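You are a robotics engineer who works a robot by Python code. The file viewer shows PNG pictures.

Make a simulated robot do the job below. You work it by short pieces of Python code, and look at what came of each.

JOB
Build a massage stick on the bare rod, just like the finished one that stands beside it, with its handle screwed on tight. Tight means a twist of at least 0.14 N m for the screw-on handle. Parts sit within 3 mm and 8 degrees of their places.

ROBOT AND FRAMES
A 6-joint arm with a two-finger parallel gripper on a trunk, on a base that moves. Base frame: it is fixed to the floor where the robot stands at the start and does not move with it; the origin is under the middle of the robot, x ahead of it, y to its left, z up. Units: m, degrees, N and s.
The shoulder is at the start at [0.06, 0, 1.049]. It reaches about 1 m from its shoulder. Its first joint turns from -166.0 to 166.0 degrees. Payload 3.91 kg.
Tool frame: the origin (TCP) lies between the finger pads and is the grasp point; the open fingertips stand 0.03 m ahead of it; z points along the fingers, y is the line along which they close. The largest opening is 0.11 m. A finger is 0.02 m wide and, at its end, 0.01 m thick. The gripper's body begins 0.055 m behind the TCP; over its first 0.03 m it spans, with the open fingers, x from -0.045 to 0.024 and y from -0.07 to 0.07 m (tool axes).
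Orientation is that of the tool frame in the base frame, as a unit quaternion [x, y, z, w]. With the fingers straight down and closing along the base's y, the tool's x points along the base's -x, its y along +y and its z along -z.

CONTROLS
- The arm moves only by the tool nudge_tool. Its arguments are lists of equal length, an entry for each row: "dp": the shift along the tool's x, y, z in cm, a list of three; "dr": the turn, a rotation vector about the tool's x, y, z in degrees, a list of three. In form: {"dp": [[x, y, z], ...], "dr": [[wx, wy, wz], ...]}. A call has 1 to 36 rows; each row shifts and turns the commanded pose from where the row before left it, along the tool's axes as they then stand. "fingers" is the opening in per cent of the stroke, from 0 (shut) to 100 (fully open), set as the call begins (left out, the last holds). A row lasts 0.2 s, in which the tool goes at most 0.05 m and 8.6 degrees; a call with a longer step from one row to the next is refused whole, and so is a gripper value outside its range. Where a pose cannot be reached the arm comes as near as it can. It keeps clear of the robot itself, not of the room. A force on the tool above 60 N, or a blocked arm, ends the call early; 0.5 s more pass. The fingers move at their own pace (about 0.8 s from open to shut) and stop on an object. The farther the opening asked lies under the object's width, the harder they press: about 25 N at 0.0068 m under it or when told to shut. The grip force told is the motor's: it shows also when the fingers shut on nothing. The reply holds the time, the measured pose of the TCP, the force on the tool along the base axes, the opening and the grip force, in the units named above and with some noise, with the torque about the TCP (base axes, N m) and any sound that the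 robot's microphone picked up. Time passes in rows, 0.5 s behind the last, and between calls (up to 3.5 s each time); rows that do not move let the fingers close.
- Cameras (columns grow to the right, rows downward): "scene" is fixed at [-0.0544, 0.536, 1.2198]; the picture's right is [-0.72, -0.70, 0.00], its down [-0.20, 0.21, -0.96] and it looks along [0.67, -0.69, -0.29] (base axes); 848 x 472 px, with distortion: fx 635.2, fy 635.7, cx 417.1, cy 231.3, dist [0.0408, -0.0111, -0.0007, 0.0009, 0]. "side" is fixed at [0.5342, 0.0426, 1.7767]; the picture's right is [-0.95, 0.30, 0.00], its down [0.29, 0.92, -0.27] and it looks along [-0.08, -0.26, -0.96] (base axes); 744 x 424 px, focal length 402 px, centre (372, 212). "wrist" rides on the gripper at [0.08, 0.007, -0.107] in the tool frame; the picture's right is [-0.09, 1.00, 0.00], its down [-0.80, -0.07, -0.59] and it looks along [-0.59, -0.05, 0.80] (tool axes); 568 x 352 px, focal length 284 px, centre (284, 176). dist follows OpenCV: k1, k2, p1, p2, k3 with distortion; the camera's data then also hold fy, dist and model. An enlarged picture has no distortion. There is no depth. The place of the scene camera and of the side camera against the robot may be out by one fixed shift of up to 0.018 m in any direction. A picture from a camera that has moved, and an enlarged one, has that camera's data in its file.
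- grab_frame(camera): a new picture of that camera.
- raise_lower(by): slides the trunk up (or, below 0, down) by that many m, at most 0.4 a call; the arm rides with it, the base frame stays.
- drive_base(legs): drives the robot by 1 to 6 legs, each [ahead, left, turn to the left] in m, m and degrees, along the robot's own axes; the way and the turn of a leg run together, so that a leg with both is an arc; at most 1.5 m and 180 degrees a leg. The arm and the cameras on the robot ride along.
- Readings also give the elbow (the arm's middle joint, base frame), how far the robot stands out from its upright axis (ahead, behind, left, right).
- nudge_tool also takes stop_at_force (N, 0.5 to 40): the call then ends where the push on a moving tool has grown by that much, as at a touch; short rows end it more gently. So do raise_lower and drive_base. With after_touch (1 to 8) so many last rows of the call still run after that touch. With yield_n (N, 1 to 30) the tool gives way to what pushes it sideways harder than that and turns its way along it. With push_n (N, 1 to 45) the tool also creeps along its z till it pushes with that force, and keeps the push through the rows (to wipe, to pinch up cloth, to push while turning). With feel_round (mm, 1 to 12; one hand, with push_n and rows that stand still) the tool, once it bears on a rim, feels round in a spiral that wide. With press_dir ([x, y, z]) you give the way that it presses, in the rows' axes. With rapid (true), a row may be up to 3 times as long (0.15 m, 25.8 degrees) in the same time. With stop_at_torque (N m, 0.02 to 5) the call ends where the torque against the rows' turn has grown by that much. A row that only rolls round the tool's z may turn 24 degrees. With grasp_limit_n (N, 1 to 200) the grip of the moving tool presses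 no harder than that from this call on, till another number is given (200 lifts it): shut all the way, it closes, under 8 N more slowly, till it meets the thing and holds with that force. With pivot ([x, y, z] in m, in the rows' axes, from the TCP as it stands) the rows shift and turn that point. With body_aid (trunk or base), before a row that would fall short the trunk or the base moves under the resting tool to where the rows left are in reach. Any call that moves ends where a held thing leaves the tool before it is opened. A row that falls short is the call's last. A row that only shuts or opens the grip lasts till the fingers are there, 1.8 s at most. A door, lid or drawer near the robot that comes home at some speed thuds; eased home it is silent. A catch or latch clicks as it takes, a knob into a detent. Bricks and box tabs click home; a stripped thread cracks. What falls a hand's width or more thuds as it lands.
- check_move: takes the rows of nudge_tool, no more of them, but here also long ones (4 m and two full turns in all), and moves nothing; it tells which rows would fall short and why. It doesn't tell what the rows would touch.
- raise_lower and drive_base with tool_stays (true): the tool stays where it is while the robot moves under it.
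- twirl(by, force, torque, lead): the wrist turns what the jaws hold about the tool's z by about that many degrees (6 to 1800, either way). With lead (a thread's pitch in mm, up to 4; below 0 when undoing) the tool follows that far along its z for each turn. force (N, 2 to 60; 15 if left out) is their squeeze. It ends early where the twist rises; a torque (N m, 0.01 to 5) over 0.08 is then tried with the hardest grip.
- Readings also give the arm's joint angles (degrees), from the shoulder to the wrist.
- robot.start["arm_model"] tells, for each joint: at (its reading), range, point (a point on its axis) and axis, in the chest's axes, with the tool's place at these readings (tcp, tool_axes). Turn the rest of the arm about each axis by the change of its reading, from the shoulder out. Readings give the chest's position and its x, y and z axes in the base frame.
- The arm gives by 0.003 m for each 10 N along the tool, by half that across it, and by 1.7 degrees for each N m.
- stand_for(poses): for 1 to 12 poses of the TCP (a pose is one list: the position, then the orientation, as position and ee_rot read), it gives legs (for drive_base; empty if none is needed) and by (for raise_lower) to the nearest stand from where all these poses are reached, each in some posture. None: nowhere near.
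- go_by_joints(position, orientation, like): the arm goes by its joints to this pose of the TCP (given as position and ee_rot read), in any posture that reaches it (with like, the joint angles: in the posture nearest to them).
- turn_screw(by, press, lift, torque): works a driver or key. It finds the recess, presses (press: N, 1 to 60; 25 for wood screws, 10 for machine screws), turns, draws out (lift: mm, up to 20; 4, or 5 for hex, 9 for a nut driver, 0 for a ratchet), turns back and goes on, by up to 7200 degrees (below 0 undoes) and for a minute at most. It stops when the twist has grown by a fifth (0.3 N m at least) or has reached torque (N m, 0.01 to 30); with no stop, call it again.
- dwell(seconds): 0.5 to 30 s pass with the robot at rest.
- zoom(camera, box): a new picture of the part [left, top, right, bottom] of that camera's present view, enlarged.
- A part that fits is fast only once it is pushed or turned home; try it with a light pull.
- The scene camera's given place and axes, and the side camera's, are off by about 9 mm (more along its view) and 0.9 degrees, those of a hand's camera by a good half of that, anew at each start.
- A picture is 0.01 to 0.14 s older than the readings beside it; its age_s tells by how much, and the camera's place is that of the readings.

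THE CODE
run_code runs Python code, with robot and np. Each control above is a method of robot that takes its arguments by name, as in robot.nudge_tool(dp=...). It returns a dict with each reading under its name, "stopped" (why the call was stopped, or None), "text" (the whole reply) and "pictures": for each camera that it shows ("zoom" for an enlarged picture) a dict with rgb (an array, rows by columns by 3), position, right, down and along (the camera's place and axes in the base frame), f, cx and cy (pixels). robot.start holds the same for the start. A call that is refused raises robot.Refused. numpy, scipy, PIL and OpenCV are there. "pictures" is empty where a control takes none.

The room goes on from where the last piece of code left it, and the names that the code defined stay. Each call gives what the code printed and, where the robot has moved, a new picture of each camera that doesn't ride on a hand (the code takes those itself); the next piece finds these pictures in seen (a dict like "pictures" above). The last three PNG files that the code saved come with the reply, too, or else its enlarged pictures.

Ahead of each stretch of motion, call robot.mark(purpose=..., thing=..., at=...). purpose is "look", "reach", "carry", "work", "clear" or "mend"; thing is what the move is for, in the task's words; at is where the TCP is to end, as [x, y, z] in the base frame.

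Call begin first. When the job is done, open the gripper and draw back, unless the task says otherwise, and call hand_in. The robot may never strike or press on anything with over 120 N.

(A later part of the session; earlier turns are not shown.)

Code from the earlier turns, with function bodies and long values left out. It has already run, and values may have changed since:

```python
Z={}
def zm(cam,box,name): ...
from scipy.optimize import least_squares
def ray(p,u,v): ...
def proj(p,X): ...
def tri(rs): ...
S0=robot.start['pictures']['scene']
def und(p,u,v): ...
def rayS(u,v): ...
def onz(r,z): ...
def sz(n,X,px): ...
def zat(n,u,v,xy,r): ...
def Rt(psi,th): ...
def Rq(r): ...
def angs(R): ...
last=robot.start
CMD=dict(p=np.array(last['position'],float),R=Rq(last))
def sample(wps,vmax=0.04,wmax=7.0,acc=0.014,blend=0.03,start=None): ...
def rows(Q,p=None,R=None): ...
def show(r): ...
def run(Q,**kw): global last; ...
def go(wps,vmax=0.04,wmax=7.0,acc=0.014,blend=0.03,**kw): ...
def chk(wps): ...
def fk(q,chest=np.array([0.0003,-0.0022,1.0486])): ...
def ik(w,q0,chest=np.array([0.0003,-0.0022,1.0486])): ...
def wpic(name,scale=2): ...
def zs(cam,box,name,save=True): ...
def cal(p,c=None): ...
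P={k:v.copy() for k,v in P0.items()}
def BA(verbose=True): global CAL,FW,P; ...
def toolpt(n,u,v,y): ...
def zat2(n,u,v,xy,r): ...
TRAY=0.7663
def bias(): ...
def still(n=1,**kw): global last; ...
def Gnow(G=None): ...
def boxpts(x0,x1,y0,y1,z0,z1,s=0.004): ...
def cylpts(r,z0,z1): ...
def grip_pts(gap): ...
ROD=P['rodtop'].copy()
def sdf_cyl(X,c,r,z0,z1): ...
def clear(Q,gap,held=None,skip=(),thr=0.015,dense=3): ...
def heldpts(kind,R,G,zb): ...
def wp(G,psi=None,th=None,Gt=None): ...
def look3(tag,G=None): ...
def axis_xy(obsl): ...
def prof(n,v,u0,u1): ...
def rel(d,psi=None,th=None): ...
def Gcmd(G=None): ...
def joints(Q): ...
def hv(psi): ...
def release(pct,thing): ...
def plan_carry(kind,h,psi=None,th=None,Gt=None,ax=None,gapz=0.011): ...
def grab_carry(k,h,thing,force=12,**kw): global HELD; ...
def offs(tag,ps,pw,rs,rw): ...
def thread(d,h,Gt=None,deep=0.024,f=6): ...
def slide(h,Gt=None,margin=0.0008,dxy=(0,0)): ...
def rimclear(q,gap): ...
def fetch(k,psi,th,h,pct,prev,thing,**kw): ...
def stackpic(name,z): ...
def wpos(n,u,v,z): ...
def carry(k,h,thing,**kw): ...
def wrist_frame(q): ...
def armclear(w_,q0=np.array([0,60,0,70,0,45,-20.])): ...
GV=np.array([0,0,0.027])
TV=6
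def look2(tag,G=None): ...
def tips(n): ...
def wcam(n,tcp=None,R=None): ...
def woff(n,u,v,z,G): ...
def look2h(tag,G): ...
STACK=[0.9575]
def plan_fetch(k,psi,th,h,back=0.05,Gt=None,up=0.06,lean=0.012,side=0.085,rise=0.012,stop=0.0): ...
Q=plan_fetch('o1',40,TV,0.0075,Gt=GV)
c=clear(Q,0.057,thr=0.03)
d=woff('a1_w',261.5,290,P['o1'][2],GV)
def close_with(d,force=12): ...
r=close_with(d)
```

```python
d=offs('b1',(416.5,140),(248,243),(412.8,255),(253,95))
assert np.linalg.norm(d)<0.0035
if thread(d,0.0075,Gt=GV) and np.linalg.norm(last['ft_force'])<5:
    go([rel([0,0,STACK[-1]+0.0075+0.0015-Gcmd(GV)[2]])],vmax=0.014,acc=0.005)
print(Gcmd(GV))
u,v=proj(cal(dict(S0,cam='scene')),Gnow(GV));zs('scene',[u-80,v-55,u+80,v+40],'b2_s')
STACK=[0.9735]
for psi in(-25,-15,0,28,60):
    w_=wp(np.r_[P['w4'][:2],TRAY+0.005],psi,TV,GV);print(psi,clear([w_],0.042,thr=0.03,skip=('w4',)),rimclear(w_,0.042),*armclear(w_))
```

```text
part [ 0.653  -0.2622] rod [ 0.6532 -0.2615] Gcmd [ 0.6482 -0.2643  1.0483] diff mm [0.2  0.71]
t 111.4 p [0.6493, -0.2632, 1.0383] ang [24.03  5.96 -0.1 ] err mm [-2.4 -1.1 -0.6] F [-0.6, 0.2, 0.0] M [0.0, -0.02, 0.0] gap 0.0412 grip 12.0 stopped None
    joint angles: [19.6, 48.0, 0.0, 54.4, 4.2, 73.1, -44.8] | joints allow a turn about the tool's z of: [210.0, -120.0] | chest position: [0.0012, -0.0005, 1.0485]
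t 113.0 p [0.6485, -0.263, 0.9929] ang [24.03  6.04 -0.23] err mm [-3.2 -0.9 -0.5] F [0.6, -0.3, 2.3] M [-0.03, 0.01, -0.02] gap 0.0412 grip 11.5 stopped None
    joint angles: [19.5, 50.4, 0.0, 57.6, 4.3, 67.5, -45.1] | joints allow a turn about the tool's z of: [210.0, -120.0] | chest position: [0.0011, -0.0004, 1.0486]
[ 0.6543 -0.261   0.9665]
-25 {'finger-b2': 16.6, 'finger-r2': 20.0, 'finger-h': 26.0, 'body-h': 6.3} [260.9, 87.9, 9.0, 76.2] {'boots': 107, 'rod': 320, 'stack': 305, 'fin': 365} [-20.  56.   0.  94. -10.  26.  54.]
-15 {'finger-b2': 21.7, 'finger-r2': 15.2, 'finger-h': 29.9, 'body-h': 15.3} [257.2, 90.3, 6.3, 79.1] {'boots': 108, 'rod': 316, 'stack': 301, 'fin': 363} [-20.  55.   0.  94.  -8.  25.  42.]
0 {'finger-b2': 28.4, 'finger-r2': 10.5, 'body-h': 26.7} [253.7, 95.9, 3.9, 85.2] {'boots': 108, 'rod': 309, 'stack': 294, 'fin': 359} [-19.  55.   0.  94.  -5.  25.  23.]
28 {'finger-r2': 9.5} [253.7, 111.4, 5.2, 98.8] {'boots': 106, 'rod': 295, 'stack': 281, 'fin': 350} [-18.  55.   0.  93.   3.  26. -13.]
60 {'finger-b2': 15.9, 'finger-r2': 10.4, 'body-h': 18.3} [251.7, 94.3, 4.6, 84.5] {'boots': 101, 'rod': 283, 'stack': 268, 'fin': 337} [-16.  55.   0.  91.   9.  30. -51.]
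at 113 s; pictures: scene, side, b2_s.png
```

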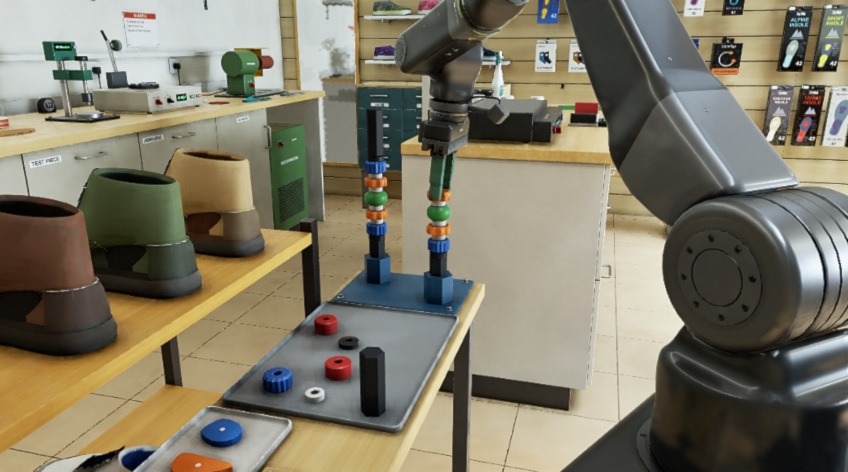

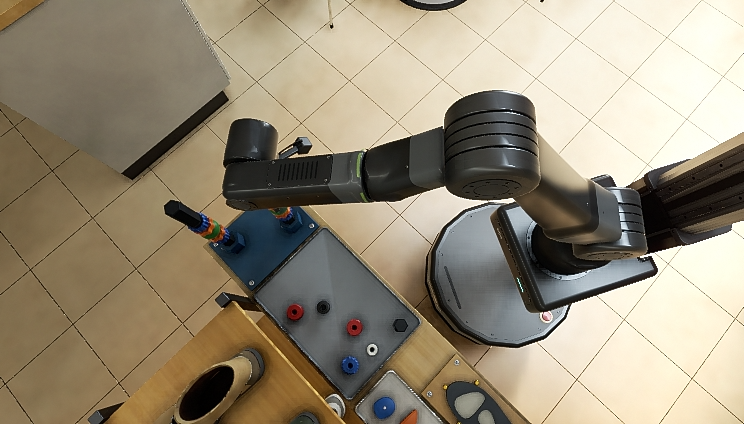

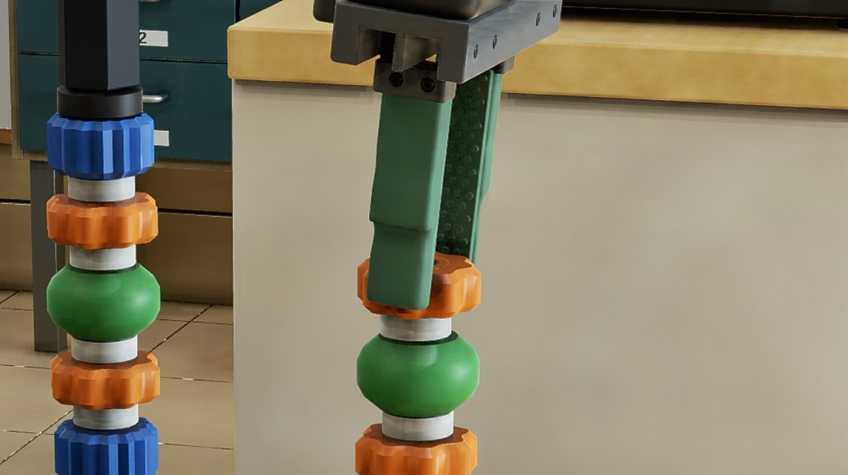

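```python
STACK=[0.9745]
Q=plan_fetch('w4',28,TV,0.0055,Gt=GV,stop=0.03,up=0.085)
c=clear(Q,0.057,thr=0.03);print(c,[armclear(q)[0] for q in Q[-7::2]])
assert min(c.values())>3
fetch('w4',28,TV,0.0055,50,'orange roller','white spacer',Gt=GV,stop=0.03,up=0.085)
look2('c1',GV);tips('c1_s')
```

```text
{'finger-w4': 29.1, 'finger-r2': 13.2, 'finger-rod': 22.9, 'finger-stack': 6.9, 'body-rod': 21.2} [{'boots': 256, 'rod': 214, 'stack': 225, 'fin': 279}, {'boots': 235, 'rod': 272, 'stack': 272, 'fin': 327}, {'boots': 122, 'rod': 296, 'stack': 288, 'fin': 350}, {'boots': 114, 'rod': 296, 'stack': 285, 'fin': 349}]
16 {'finger-r2': 13.7, 'finger-stack': 5.9} [251.0, 117.0, 22.8, 101.8] ('end', array([-18.,  51.,   0.,  93.,   2.,  29., -12.]), 'min bend', np.float64(29.0), 'q7 range', np.float64(-48.0), np.float64(-12.0), 'max step', np.float64(7.0))
t 113.8 p [0.6489, -0.2621, 0.9927] ang [24.03  5.84 -0.07] err mm [-2.8  0.  -0.7] F [0.0, 0.6, -0.1] M [-0.01, 0.02, -0.05] gap 0.0552 grip 0.1 stopped None
    mean force: [-0.36, -0.13, 1.22] | joint angles: [19.5, 50.5, 0.0, 57.5, 4.3, 67.5, -45.1] | joints allow a turn about the tool's z of: [210.0, -120.0] | chest position: [0.0013, -0.0005, 1.0485]
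t 117.9 p [0.5453, 0.0887, 0.8257] ang [28.03  5.81 -0.39] err mm [-0.7 -1.6 -3. ] F [-0.5, 0.2, 0.1] M [-0.02, 0.0, -0.01] gap 0.0552 grip 0.0 stopped None
    joint angles: [-17.6, 51.4, 0.0, 94.0, 1.6, 28.8, -11.6] | joints allow a turn about the tool's z of: [180.0, -160.0] | chest position: [0.0016, 0.0007, 1.0494]
[0.5478 0.0898 0.7988] [0.5485 0.0917 0.7751]
1 -0.009 329.2 343.4
1 0.009 408.1 363.8
-1 -0.009 440.7 217.7
-1 0.009 515.4 236.4
at 118 s; pictures: scene, side, c1_s.png, c1_w.png, c1_s_t.png
```

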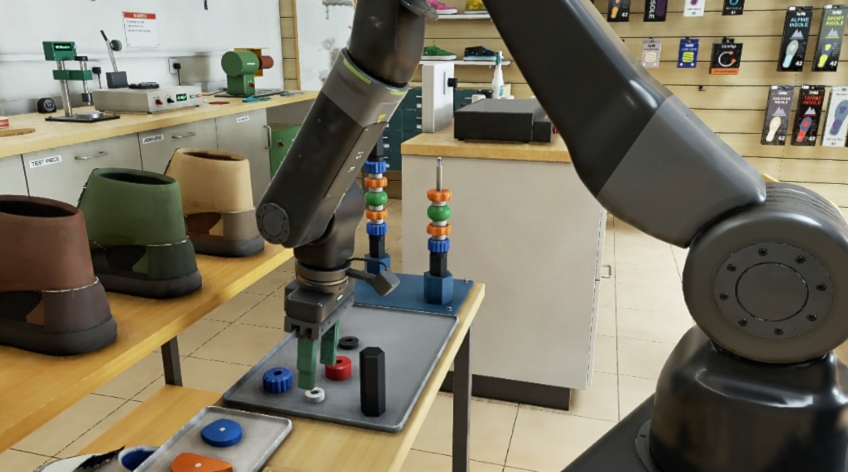

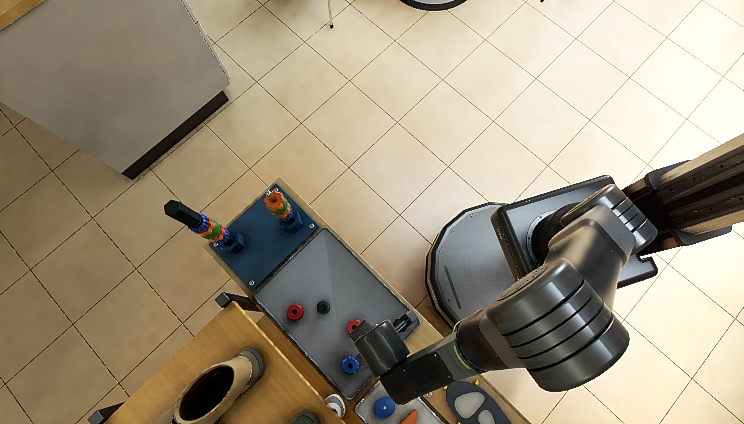

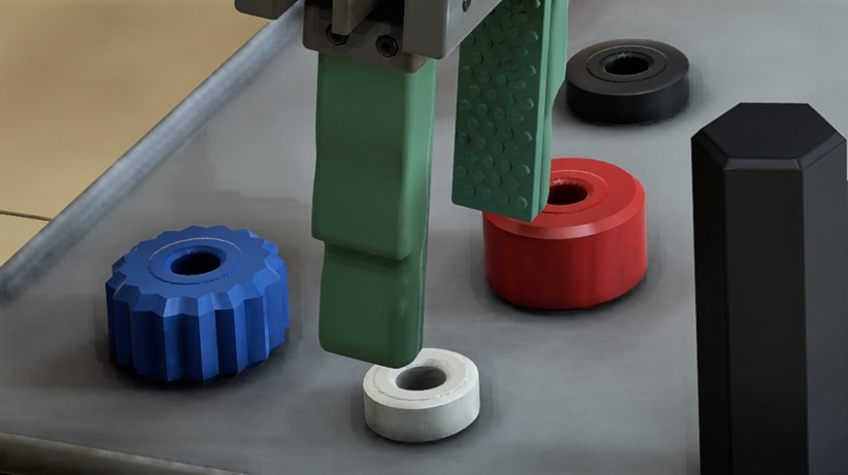

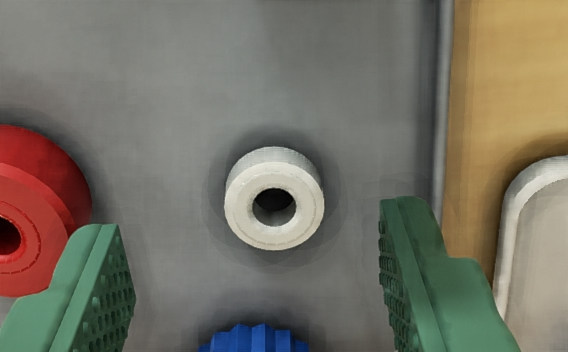

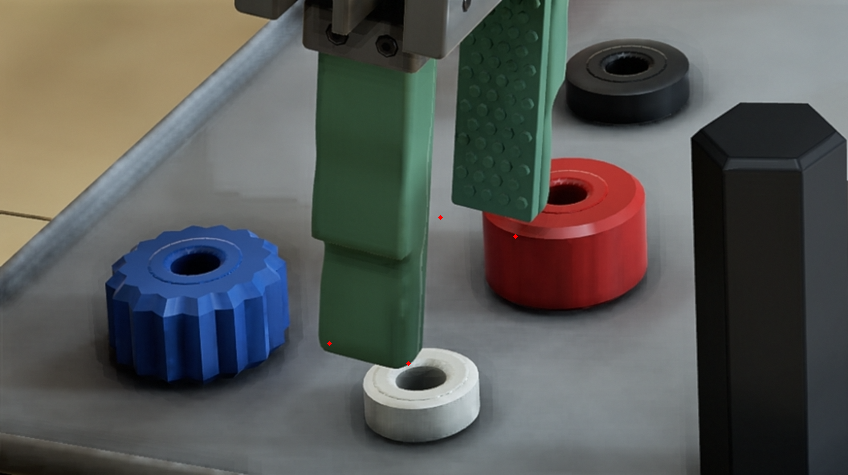

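```python
def solve_hand(tag,tipobs,partobs):
    ps=Z[tag+'_s'];c=cal(ps)
    def f(e):
        r=[]
        for s,x,u,v in tipobs: r+=list((proj(c,ps['tcp']+e+ps['R']@[x,s*ps['gap']/2,0.0297])-(u,v))/2)
        for X,u,v in partobs: r+=list((proj(wcam(tag+'_w',tcp=ps['tcp']+e),X)-(u,v))/1.5)
        return r
    s=least_squares(f,np.zeros(3),x_scale=0.001);print('hand error mm',(s.x*1000).round(1),'res',np.round(s.fun,1));return s.x
e=solve_hand('c1',[(-1,-0.009,454,204),(-1,0.009,530,222)],[(P['w4'],274.5,208)])
d=np.r_[P['w4'][:2],TRAY+0.0050]-(Gnow(GV)+e);print(d*1000)
assert np.linalg.norm(d[:2])<0.007 and -0.035<d[2]<-0.024
go([rel([d[0],d[1],d[2]*0.35]),rel(d)],vmax=0.009,acc=0.003,blend=0.006,fingers=34)
look2('c2',GV)
```

```text
hand error mm [ 0.4 -4.1  1.8] res [ 0.  -0.3 -0.7 -0.1  0.1  0.6]
[  0.3698   5.9021 -29.3874]
t 120.7 p [0.5436, 0.0934, 0.7975] ang [27.93  6.12 -0.1 ] err mm [-2.8 -2.8 -1.8] F [-0.7, 0.1, -0.2] M [0.01, 0.0, -0.01] gap 0.0373 grip 0.1 stopped None
    joint angles: [-18.2, 55.1, 0.0, 93.5, 2.2, 25.4, -11.6] | joints allow a turn about the tool's z of: [180.0, -160.0] | chest position: [0.0016, 0.0007, 1.0494]
at 121 s; pictures: scene, side, c2_s.png, c2_w.png
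```

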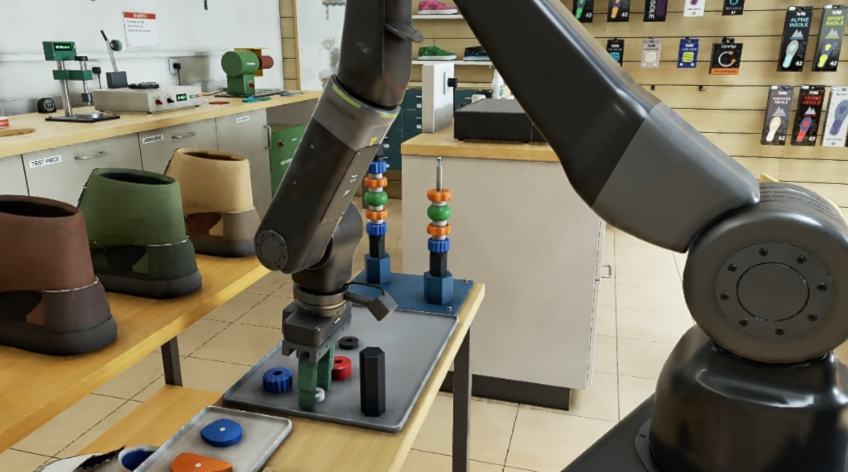

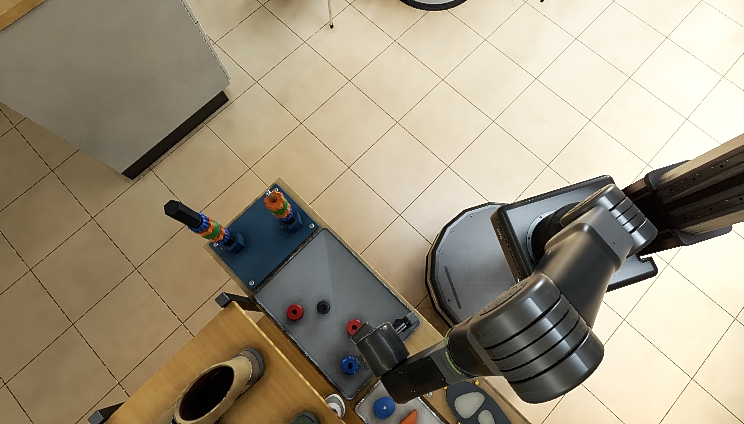

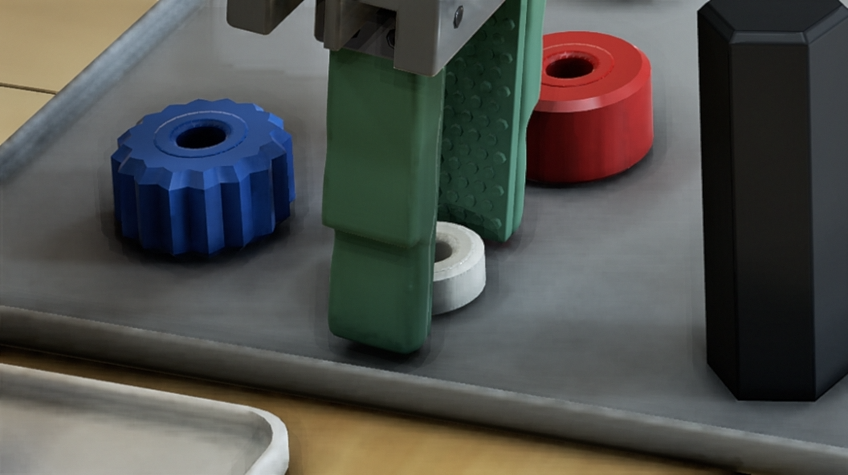

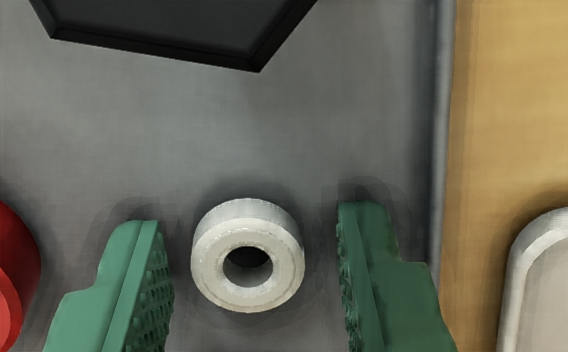

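```python
r=still(1,fingers=0,grasp_limit_n=12)
assert 0.021<r['finger_gap']<0.027
AX=np.array([0.6543,-0.2611])
carry('w4',0.0055,'white spacer',psi=24,th=TV,Gt=GV,gapz=0.013)
look2h('d1',GV)
```

```text
t 121.6 p [0.5436, 0.0938, 0.7978] ang [28.04  5.76 -0.14] err mm [-2.8 -2.4 -1.5] F [0.4, 0.4, -0.7] M [0.0, 0.01, -0.02] gap 0.0241 grip 7.3 stopped None
    mean force: [0.18, 0.13, -0.04] | joint angles: [-18.3, 55.1, 0.0, 93.3, 1.9, 25.9, -11.3] | joints allow a turn about the tool's z of: [180.0, -160.0] | chest position: [0.0016, 0.0008, 1.0494]
16 {'finger-rod': 17.4, 'held-rod': 13.0} ('end', array([ 19.,  47.,   0.,  51.,   4.,  78., -44.]), 'min bend', np.float64(27.0), 'q7 range', np.float64(-44.0), np.float64(-11.0), 'max step', np.float64(6.0))
t 125.9 p [0.6497, -0.2623, 1.072] ang [24.29  5.87  0.03] err mm [-2.  -0.1 -1.9] F [0.2, 0.3, 0.1] M [0.04, -0.02, -0.03] gap 0.0238 grip 12.0 stopped None
    joint angles: [19.4, 46.5, 0.0, 51.4, 4.2, 77.7, -44.4] | joints allow a turn about the tool's z of: [210.0, -120.0] | chest position: [0.0018, -0.0003, 1.0489]
at 126 s; pictures: scene, side, d1_s.png, d1_w.png
```

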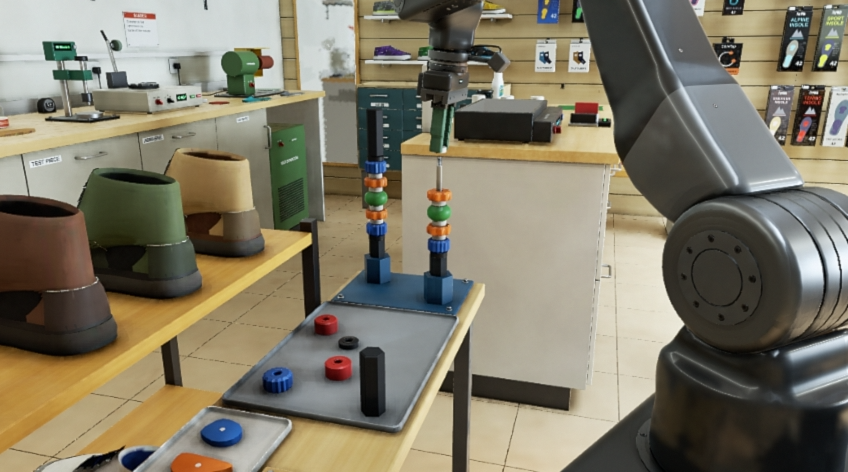

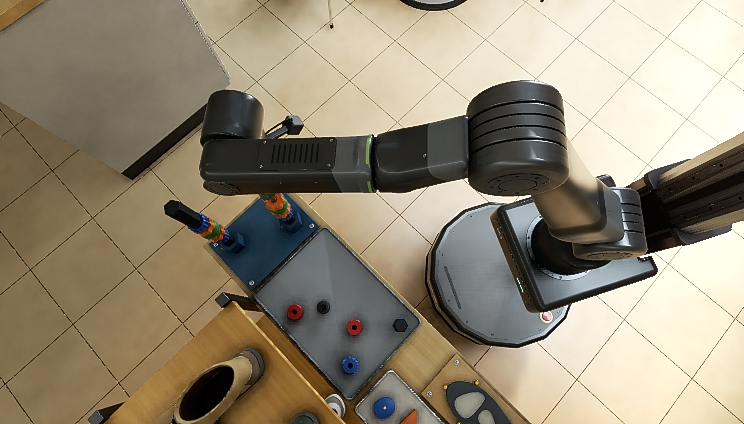

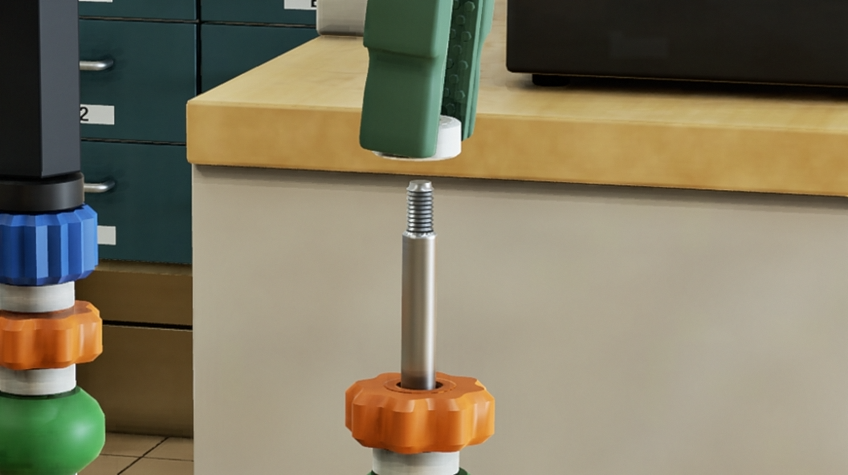

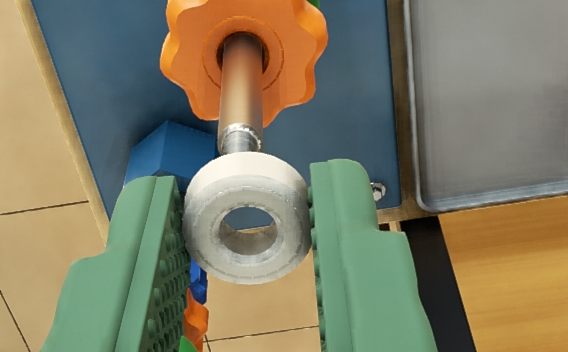

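```python
d=offs('d1',(417,148),(248,233),(418.8,250),(241,120))
assert np.linalg.norm(d)<0.0035
if thread(d,0.005,Gt=GV) and np.linalg.norm(last['ft_force'])<5:
    go([rel([0,0,0.9808-Gcmd(GV)[2]])],vmax=0.012,acc=0.005)
print(Gcmd(GV))
u,v=proj(cal(dict(S0,cam='scene')),Gnow(GV));zs('scene',[u-80,v-45,u+80,v+50],'d2_s')
```

```text
part [ 0.6538 -0.2609] rod [ 0.6543 -0.2627] Gcmd [ 0.6484 -0.2637  1.0463] diff mm [ 0.49 -1.82]
t 128.0 p [0.6509, -0.2651, 1.0358] ang [24.29  5.9   0.14] err mm [-1.3 -1.  -0.6] F [0.2, -0.1, -0.4] M [0.05, 0.05, 0.04] gap 0.0238 grip 11.4 stopped None
    joint angles: [19.7, 48.4, 0.0, 54.0, 4.3, 73.3, -45.1] | joints allow a turn about the tool's z of: [210.0, -120.0] | chest position: [0.0019, -0.0003, 1.0489]
t 129.4 p [0.6504, -0.266, 1.0088] ang [24.29  5.9   0.14] err mm [-1.8 -1.9  1.1] F [0.1, 0.0, 0.1] M [-0.01, 0.0, 0.01] gap 0.0238 grip 11.5 stopped None
    joint angles: [19.7, 49.9, 0.0, 55.9, 4.4, 69.9, -45.4] | joints allow a turn about the tool's z of: [210.0, -120.0] | chest position: [0.002, -0.0004, 1.0489]
[ 0.6548 -0.2629  0.9808]
at 129 s; pictures: scene, side, d2_s.png
```

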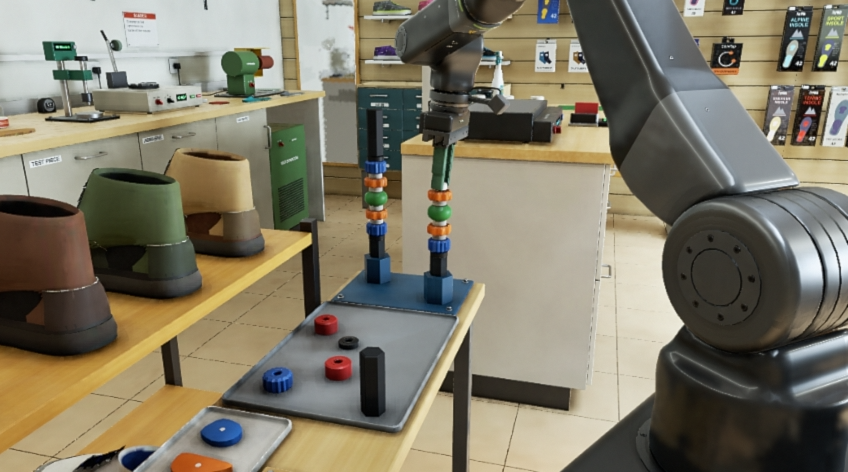

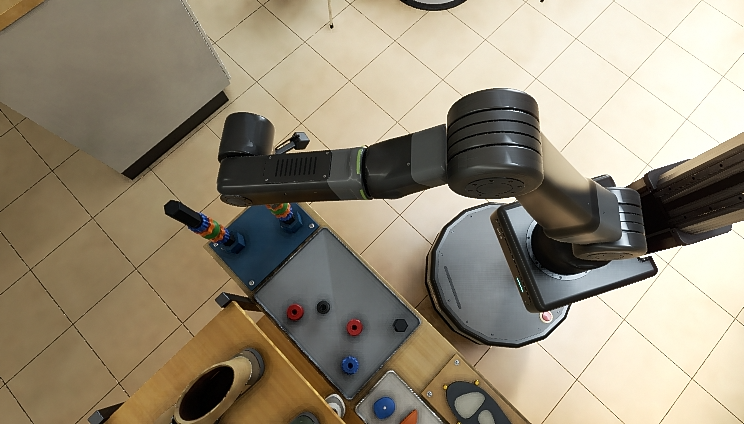

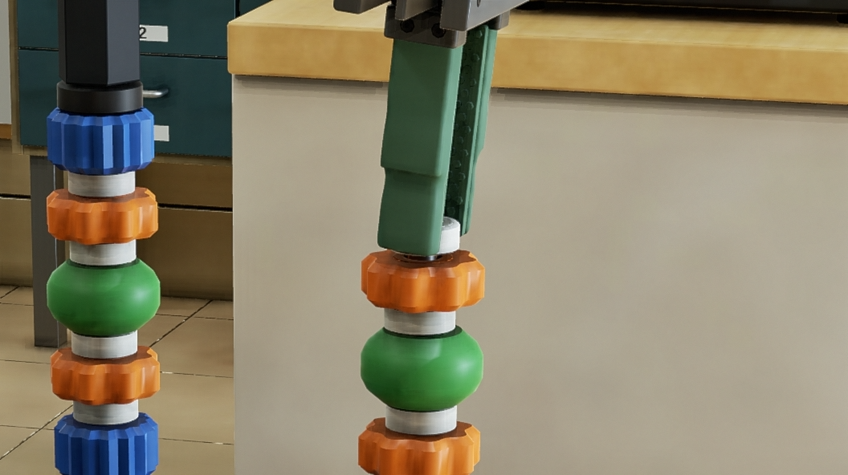

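```python
STACK=[0.9835]
Pb2=P['b2'].copy();P['b2']=Pb2+[0,0.004,0]
Q=plan_fetch('b2',26,TV,0.0115,Gt=GV,up=0.075)
c=clear(Q,0.055,thr=0.03);print(c,[armclear(q)[0] for q in Q[-7::2]])
assert min(c.values())>3
fetch('b2',26,TV,0.0115,50,'white spacer','blue roller',Gt=GV,up=0.075)
P['b2']=Pb2
look2('e1',GV)
```

```text
{'finger-b2': 7.5, 'finger-rod': 19.9, 'finger-stack': 3.9} [{'boots': 207, 'rod': 232, 'stack': 234, 'fin': 271}, {'boots': 133, 'rod': 295, 'stack': 288, 'fin': 322}, {'boots': 59, 'rod': 307, 'stack': 294, 'fin': 332}, {'boots': 51, 'rod': 307, 'stack': 292, 'fin': 332}]
17 {'finger-b2': 7.5, 'finger-stack': 3.9} [239.1, 171.8, 6.5, 35.9] ('end', array([-18.,  58.,   0.,  82.,   2.,  34.,  -9.]), 'min bend', np.float64(34.0), 'q7 range', np.float64(-48.0), np.float64(-9.0), 'max step', np.float64(7.0))
t 130.1 p [0.6505, -0.2658, 1.0087] ang [23.7   5.87  0.06] err mm [-1.7 -1.7  1. ] F [0.9, 0.8, 0.0] M [0.0, -0.01, -0.04] gap 0.0548 grip 0.1 stopped None
    mean force: [0.03, 0.12, -0.01] | joint angles: [19.7, 49.9, 0.0, 55.9, 4.4, 69.9, -44.8] | joints allow a turn about the tool's z of: [210.0, -120.0] | chest position: [0.0019, -0.0004, 1.0489]
t 134.5 p [0.6035, 0.1116, 0.8025] ang [25.91  5.68 -0.37] err mm [-0.9 -0.4 -2.2] F [-0.1, 0.0, 0.0] M [0.02, 0.02, 0.02] gap 0.0548 grip 0.1 stopped None
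    joint angles: [-18.2, 58.3, 0.0, 82.3, 0.6, 33.5, -8.2] | joints allow a turn about the tool's z of: [180.0, -160.0] | chest position: [0.0018, 0.0014, 1.0494]
[0.606  0.1126 0.7756] [0.6069 0.1132 0.7872]
at 135 s; pictures: scene, side, e1_s.png, e1_w.png
```

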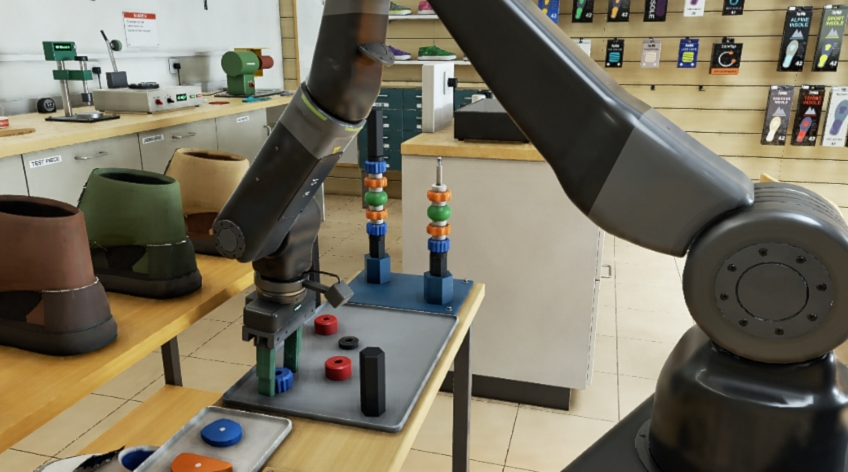

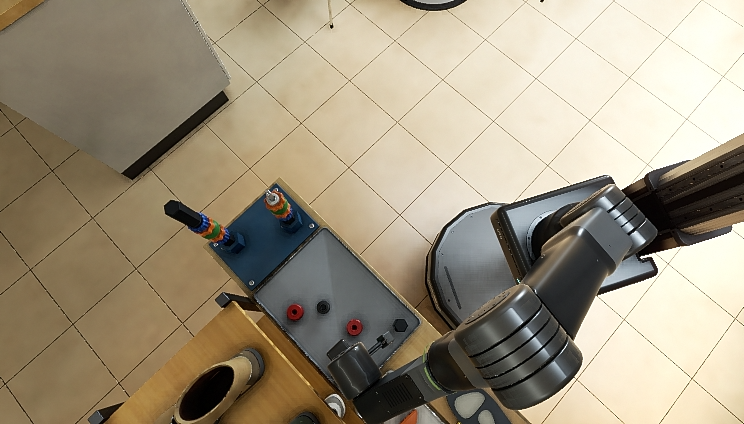

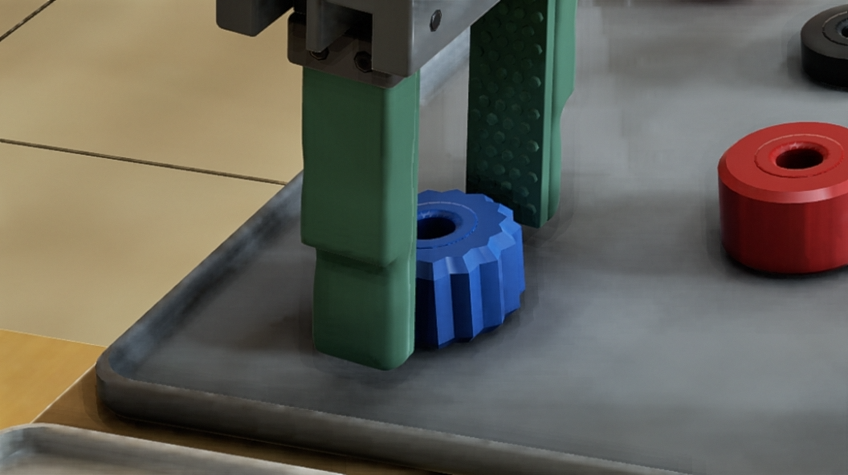

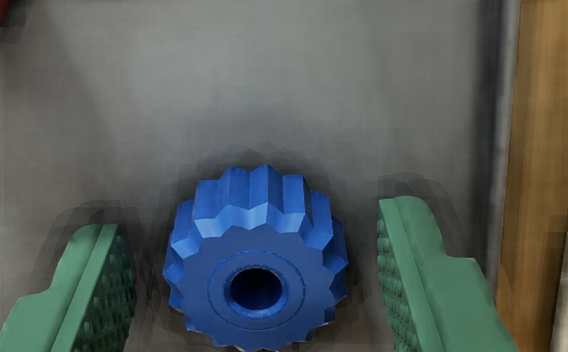

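```python
d=woff('e1_w',256.5,291,P['b2'][2],GV)
r=still(1,fingers=0,grasp_limit_n=12)
assert 0.035<r['finger_gap']<0.042
AX=np.array([0.6546,-0.2624])
carry('b2',0.011,'blue roller',psi=24,th=TV,Gt=GV,gapz=0.013)
look2h('f1',GV)
```

```text
part [0.6055 0.1138 0.7872] offset mm [-0.4  1.2 11.5]
t 136.1 p [0.6037, 0.1109, 0.8025] ang [25.92  5.71 -0.25] err mm [-0.7 -1.1 -2.2] F [0.0, 0.1, 2.9] M [0.04, 0.01, -0.01] gap 0.0371 grip 10.8 stopped None
    mean force: [-0.09, -0.03, 0.15] | joint angles: [-18.1, 58.3, 0.0, 82.3, 0.8, 33.6, -8.5] | joints allow a turn about the tool's z of: [180.0, -160.0] | chest position: [0.0016, 0.0014, 1.0495]
16 {'finger-rod': 24.6, 'held-rod': 13.0} ('end', array([ 20.,  47.,   0.,  50.,   4.,  79., -44.]), 'min bend', np.float64(35.0), 'q7 range', np.float64(-44.0), np.float64(-9.0), 'max step', np.float64(5.0))
t 140.5 p [0.6488, -0.264, 1.0783] ang [24.02  5.55 -0.36] err mm [-3.2 -0.5 -1.1] F [0.0, 0.6, -0.8] M [0.0, 0.01, 0.01] gap 0.0371 grip 10.6 stopped None
    joint angles: [19.5, 46.1, 0.0, 51.0, 3.7, 78.4, -44.1] | joints allow a turn about the tool's z of: [210.0, -120.0] | chest position: [0.0018, -0.0014, 1.0487]
at 141 s; pictures: scene, side, f1_s.png, f1_w.png
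```

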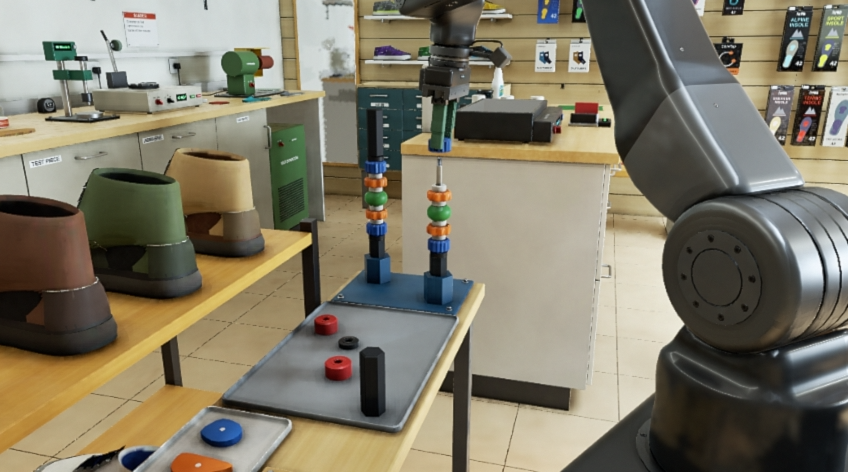

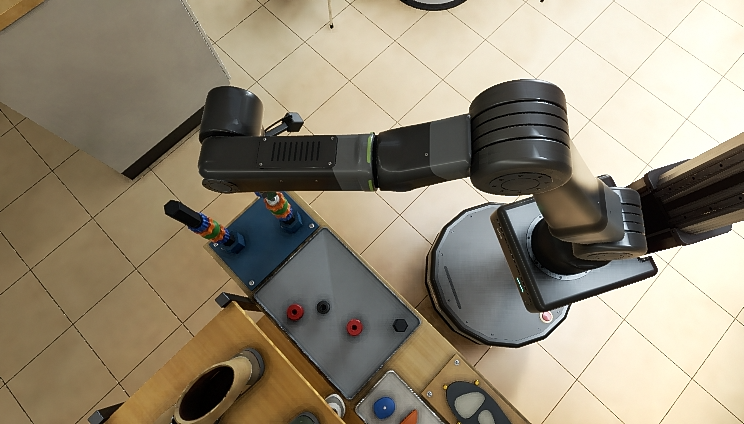

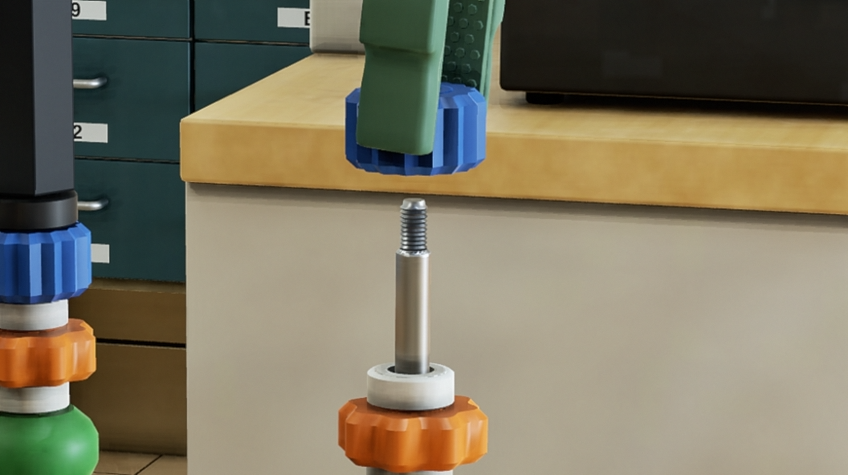

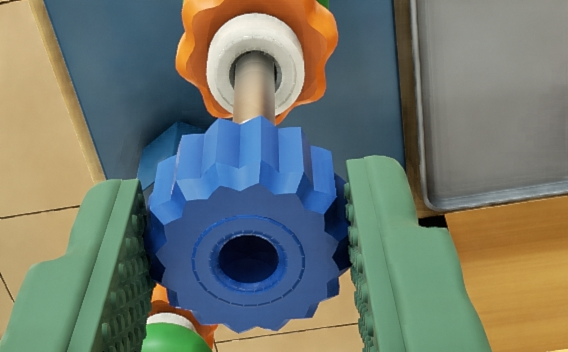

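```python
d=offs('f1',(416,135),(248.5,261),(412.8,268),(254.3,100))
zb=zat2('f1_s',416,175.5,ROD,0.017);zt=zat2('f1_s',411,371.5,ROD,0);print(zb,zt,zb-zt)
zs_=Gcmd(GV)[2]-(zb-zt)+0.0008;print(zs_)
assert np.linalg.norm(d)<0.0035 and 0.988<zs_<0.999
if thread(d,0.011,Gt=GV) and np.linalg.norm(last['ft_force'])<5:
    go([rel([0,0,zs_-Gcmd(GV)[2]])],vmax=0.012,acc=0.005)
print(Gcmd(GV))
u,v=proj(cal(dict(S0,cam='scene')),Gnow(GV));zs('scene',[u-80,v-45,u+80,v+50],'f2_s')
```

```text
part [ 0.6533 -0.2623] rod [ 0.6533 -0.2617] Gcmd [ 0.6487 -0.265   1.0518] diff mm [-0.03  0.66]
1.0388185186539722 0.9801731328284715 0.05864538582550072
0.994659742437869
t 142.7 p [0.6504, -0.2628, 1.0427] ang [23.79  5.78 -0.4 ] err mm [-1.6  0.1  0.3] F [-0.8, 0.1, -0.5] M [0.0, 0.01, 0.01] gap 0.0371 grip 10.6 stopped None
    joint angles: [19.4, 47.9, 0.0, 54.1, 3.8, 73.6, -44.4] | joints allow a turn about the tool's z of: [210.0, -120.0] | chest position: [0.0017, -0.0013, 1.0487]
t 143.9 p [0.6484, -0.2646, 1.0212] ang [23.79  5.78 -0.4 ] err mm [-3.6 -1.7 -0.3] F [0.7, -0.7, -0.1] M [-0.03, 0.0, -0.03] gap 0.0371 grip 10.5 stopped None
    joint angles: [19.5, 48.9, 0.0, 55.6, 3.9, 71.1, -44.6] | joints allow a turn about the tool's z of: [210.0, -120.0] | chest position: [0.0018, -0.0014, 1.0487]
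[ 0.6546 -0.2617  0.9947]
at 144 s; pictures: scene, side, f2_s.png
```

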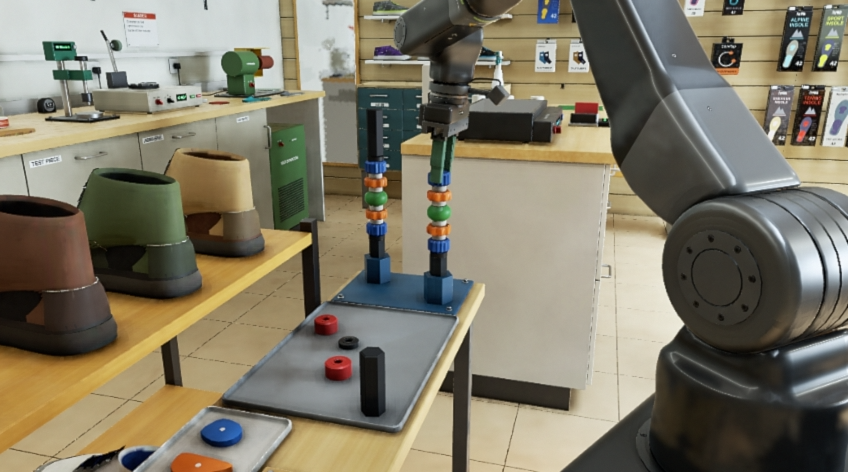

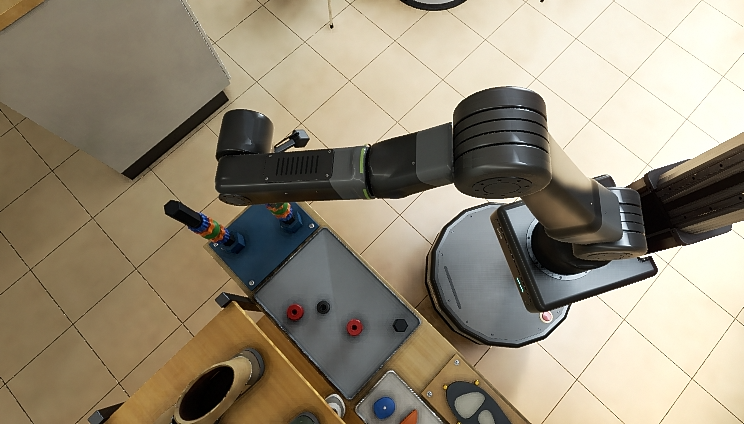

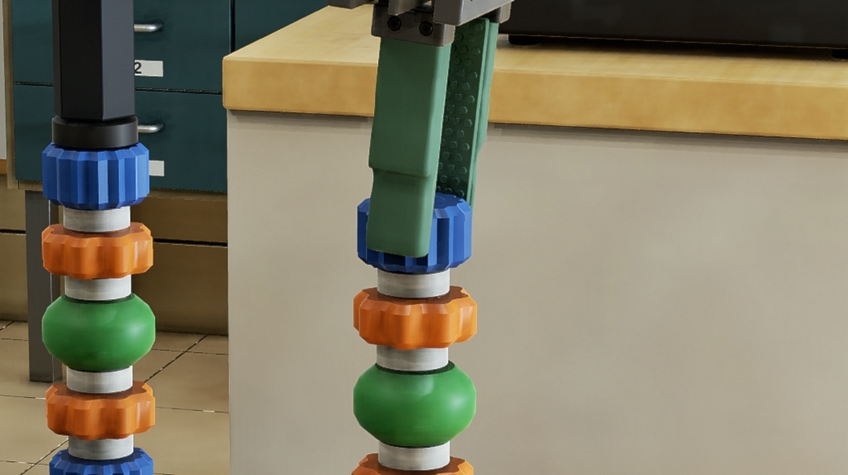

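```python
STACK=[1.004]
Pk2=P['k2'].copy();P['k2']=Pk2+[0.001,0.003,0]
fetch('k2',26,TV,0.0062,50,'blue roller','black ring',Gt=GV,up=0.06,side=0.07)
P['k2']=Pk2
look2('g1',GV);tips('g1_s')
```

```text
14 {'finger-k2': 11.5, 'finger-stack': 5.1} [98.4, 125.8, 143.1, 84.2] ('end', array([ -2.,  60.,   0.,  78.,   4.,  37., -27.]), 'min bend', np.float64(37.0), 'q7 range', np.float64(-47.0), np.float64(-27.0), 'max step', np.float64(7.0))
t 144.7 p [0.6484, -0.2646, 1.0218] ang [24.03  5.84 -0.07] err mm [-3.6 -1.7  0.3] F [-0.5, 0.3, 0.5] M [0.01, 0.0, 0.0] gap 0.0551 grip 0.0 stopped None
    mean force: [0.04, -0.07, -0.05] | joint angles: [19.7, 48.9, 0.0, 55.5, 4.2, 71.2, -44.9] | joints allow a turn about the tool's z of: [210.0, -120.0] | chest position: [0.0018, -0.0014, 1.0487]
t 148.6 p [0.6304, -0.0346, 0.7989] ang [25.92  5.96 -0.19] err mm [-0.5 -0.4 -0.5] F [-0.3, 0.3, -0.3] M [-0.01, 0.0, -0.01] gap 0.0551 grip 0.1 stopped None
    joint angles: [-2.2, 60.0, 0.0, 78.1, 3.6, 36.5, -26.6] | joints allow a turn about the tool's z of: [200.0, -140.0] | chest position: [0.002, -0.0003, 1.0485]
[ 0.633  -0.0335  0.772 ] [ 0.6334 -0.033   0.7756]
1 -0.009 344.4 326.1
1 0.009 410.6 343.7
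-1 -0.009 435.7 232.0
-1 0.009 499.0 248.3
at 149 s; pictures: scene, side, g1_s.png, g1_w.png, g1_s_t.png
```

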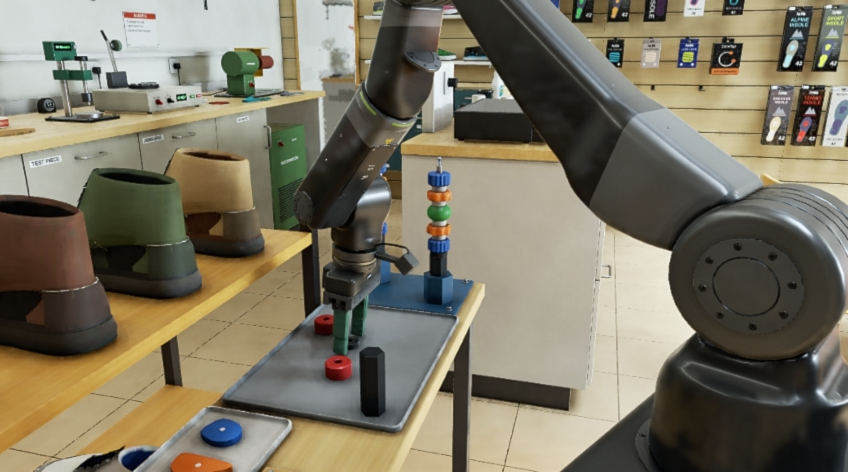

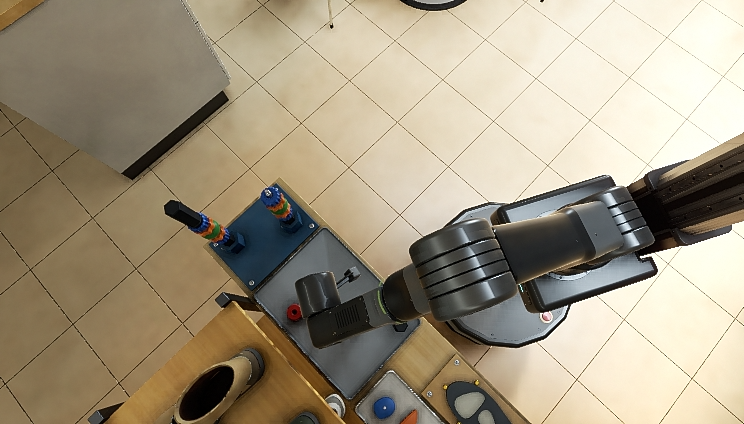

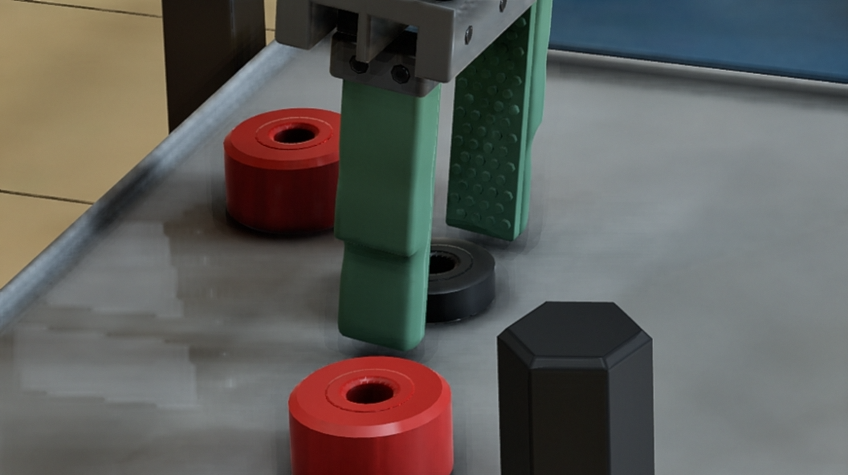

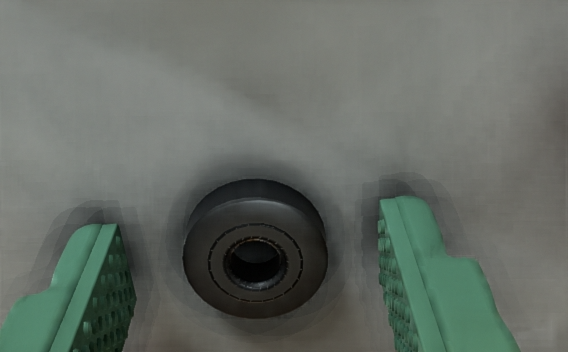

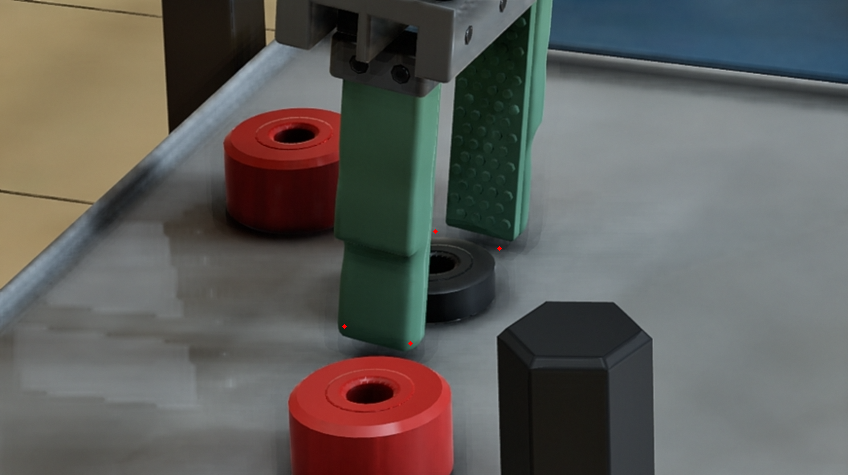

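```python
e=solve_hand('g1',[(-1,-0.009,447.5,224),(-1,0.009,512,240)],[(P['k2'],255,263)])
print('true G',Gnow(GV)+e,P['k2'])
hh=(Gnow(GV)+e)[2]-TRAY;print(hh)
assert hh<0.0078
r=still(1,fingers=0,grasp_limit_n=12)
assert 0.028<r['finger_gap']<0.034
AX=np.array([0.6546,-0.262])
carry('k2',0.0065,'black ring',psi=24,th=TV,Gt=GV,gapz=0.013)
look2h('h1',GV)
```

```text
hand error mm [-0.3 -3.4  1.6] res [-0.5 -0.7 -1.1 -0.6  0.2  1.3]
true G [ 0.6326 -0.0369  0.7736] [ 0.6324 -0.036   0.7756]
0.007348119267054809
t 150.9 p [0.63, -0.0347, 0.7994] ang [25.92  5.96 -0.19] err mm [-0.9 -0.5  0. ] F [1.3, 0.3, -0.6] M [0.02, 0.03, 0.03] gap 0.0312 grip 12.1 stopped None
    mean force: [-0.15, -0.01, 0.17] | joint angles: [-2.2, 59.9, 0.0, 78.2, 3.6, 36.4, -26.5] | joints allow a turn about the tool's z of: [200.0, -140.0] | chest position: [0.002, -0.0003, 1.0485]
14 {'finger-rod': 19.4, 'held-rod': 13.0} ('end', array([ 20.,  47.,   0.,  50.,   4.,  78., -44.]), 'min bend', np.float64(38.0), 'q7 range', np.float64(-44.0), np.float64(-27.0), 'max step', np.float64(5.0))
t 154.5 p [0.6497, -0.264, 1.0747] ang [23.8   5.69 -0.26] err mm [-2.3 -0.9 -0.2] F [0.6, 0.0, 0.5] M [-0.05, 0.02, 0.01] gap 0.0312 grip 12.5 stopped None
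    joint angles: [19.5, 46.4, 0.0, 51.2, 3.9, 78.1, -44.1] | joints allow a turn about the tool's z of: [210.0, -120.0] | chest position: [0.0023, -0.0011, 1.0495]
at 155 s; pictures: scene, side, h1_s.png, h1_w.png
```

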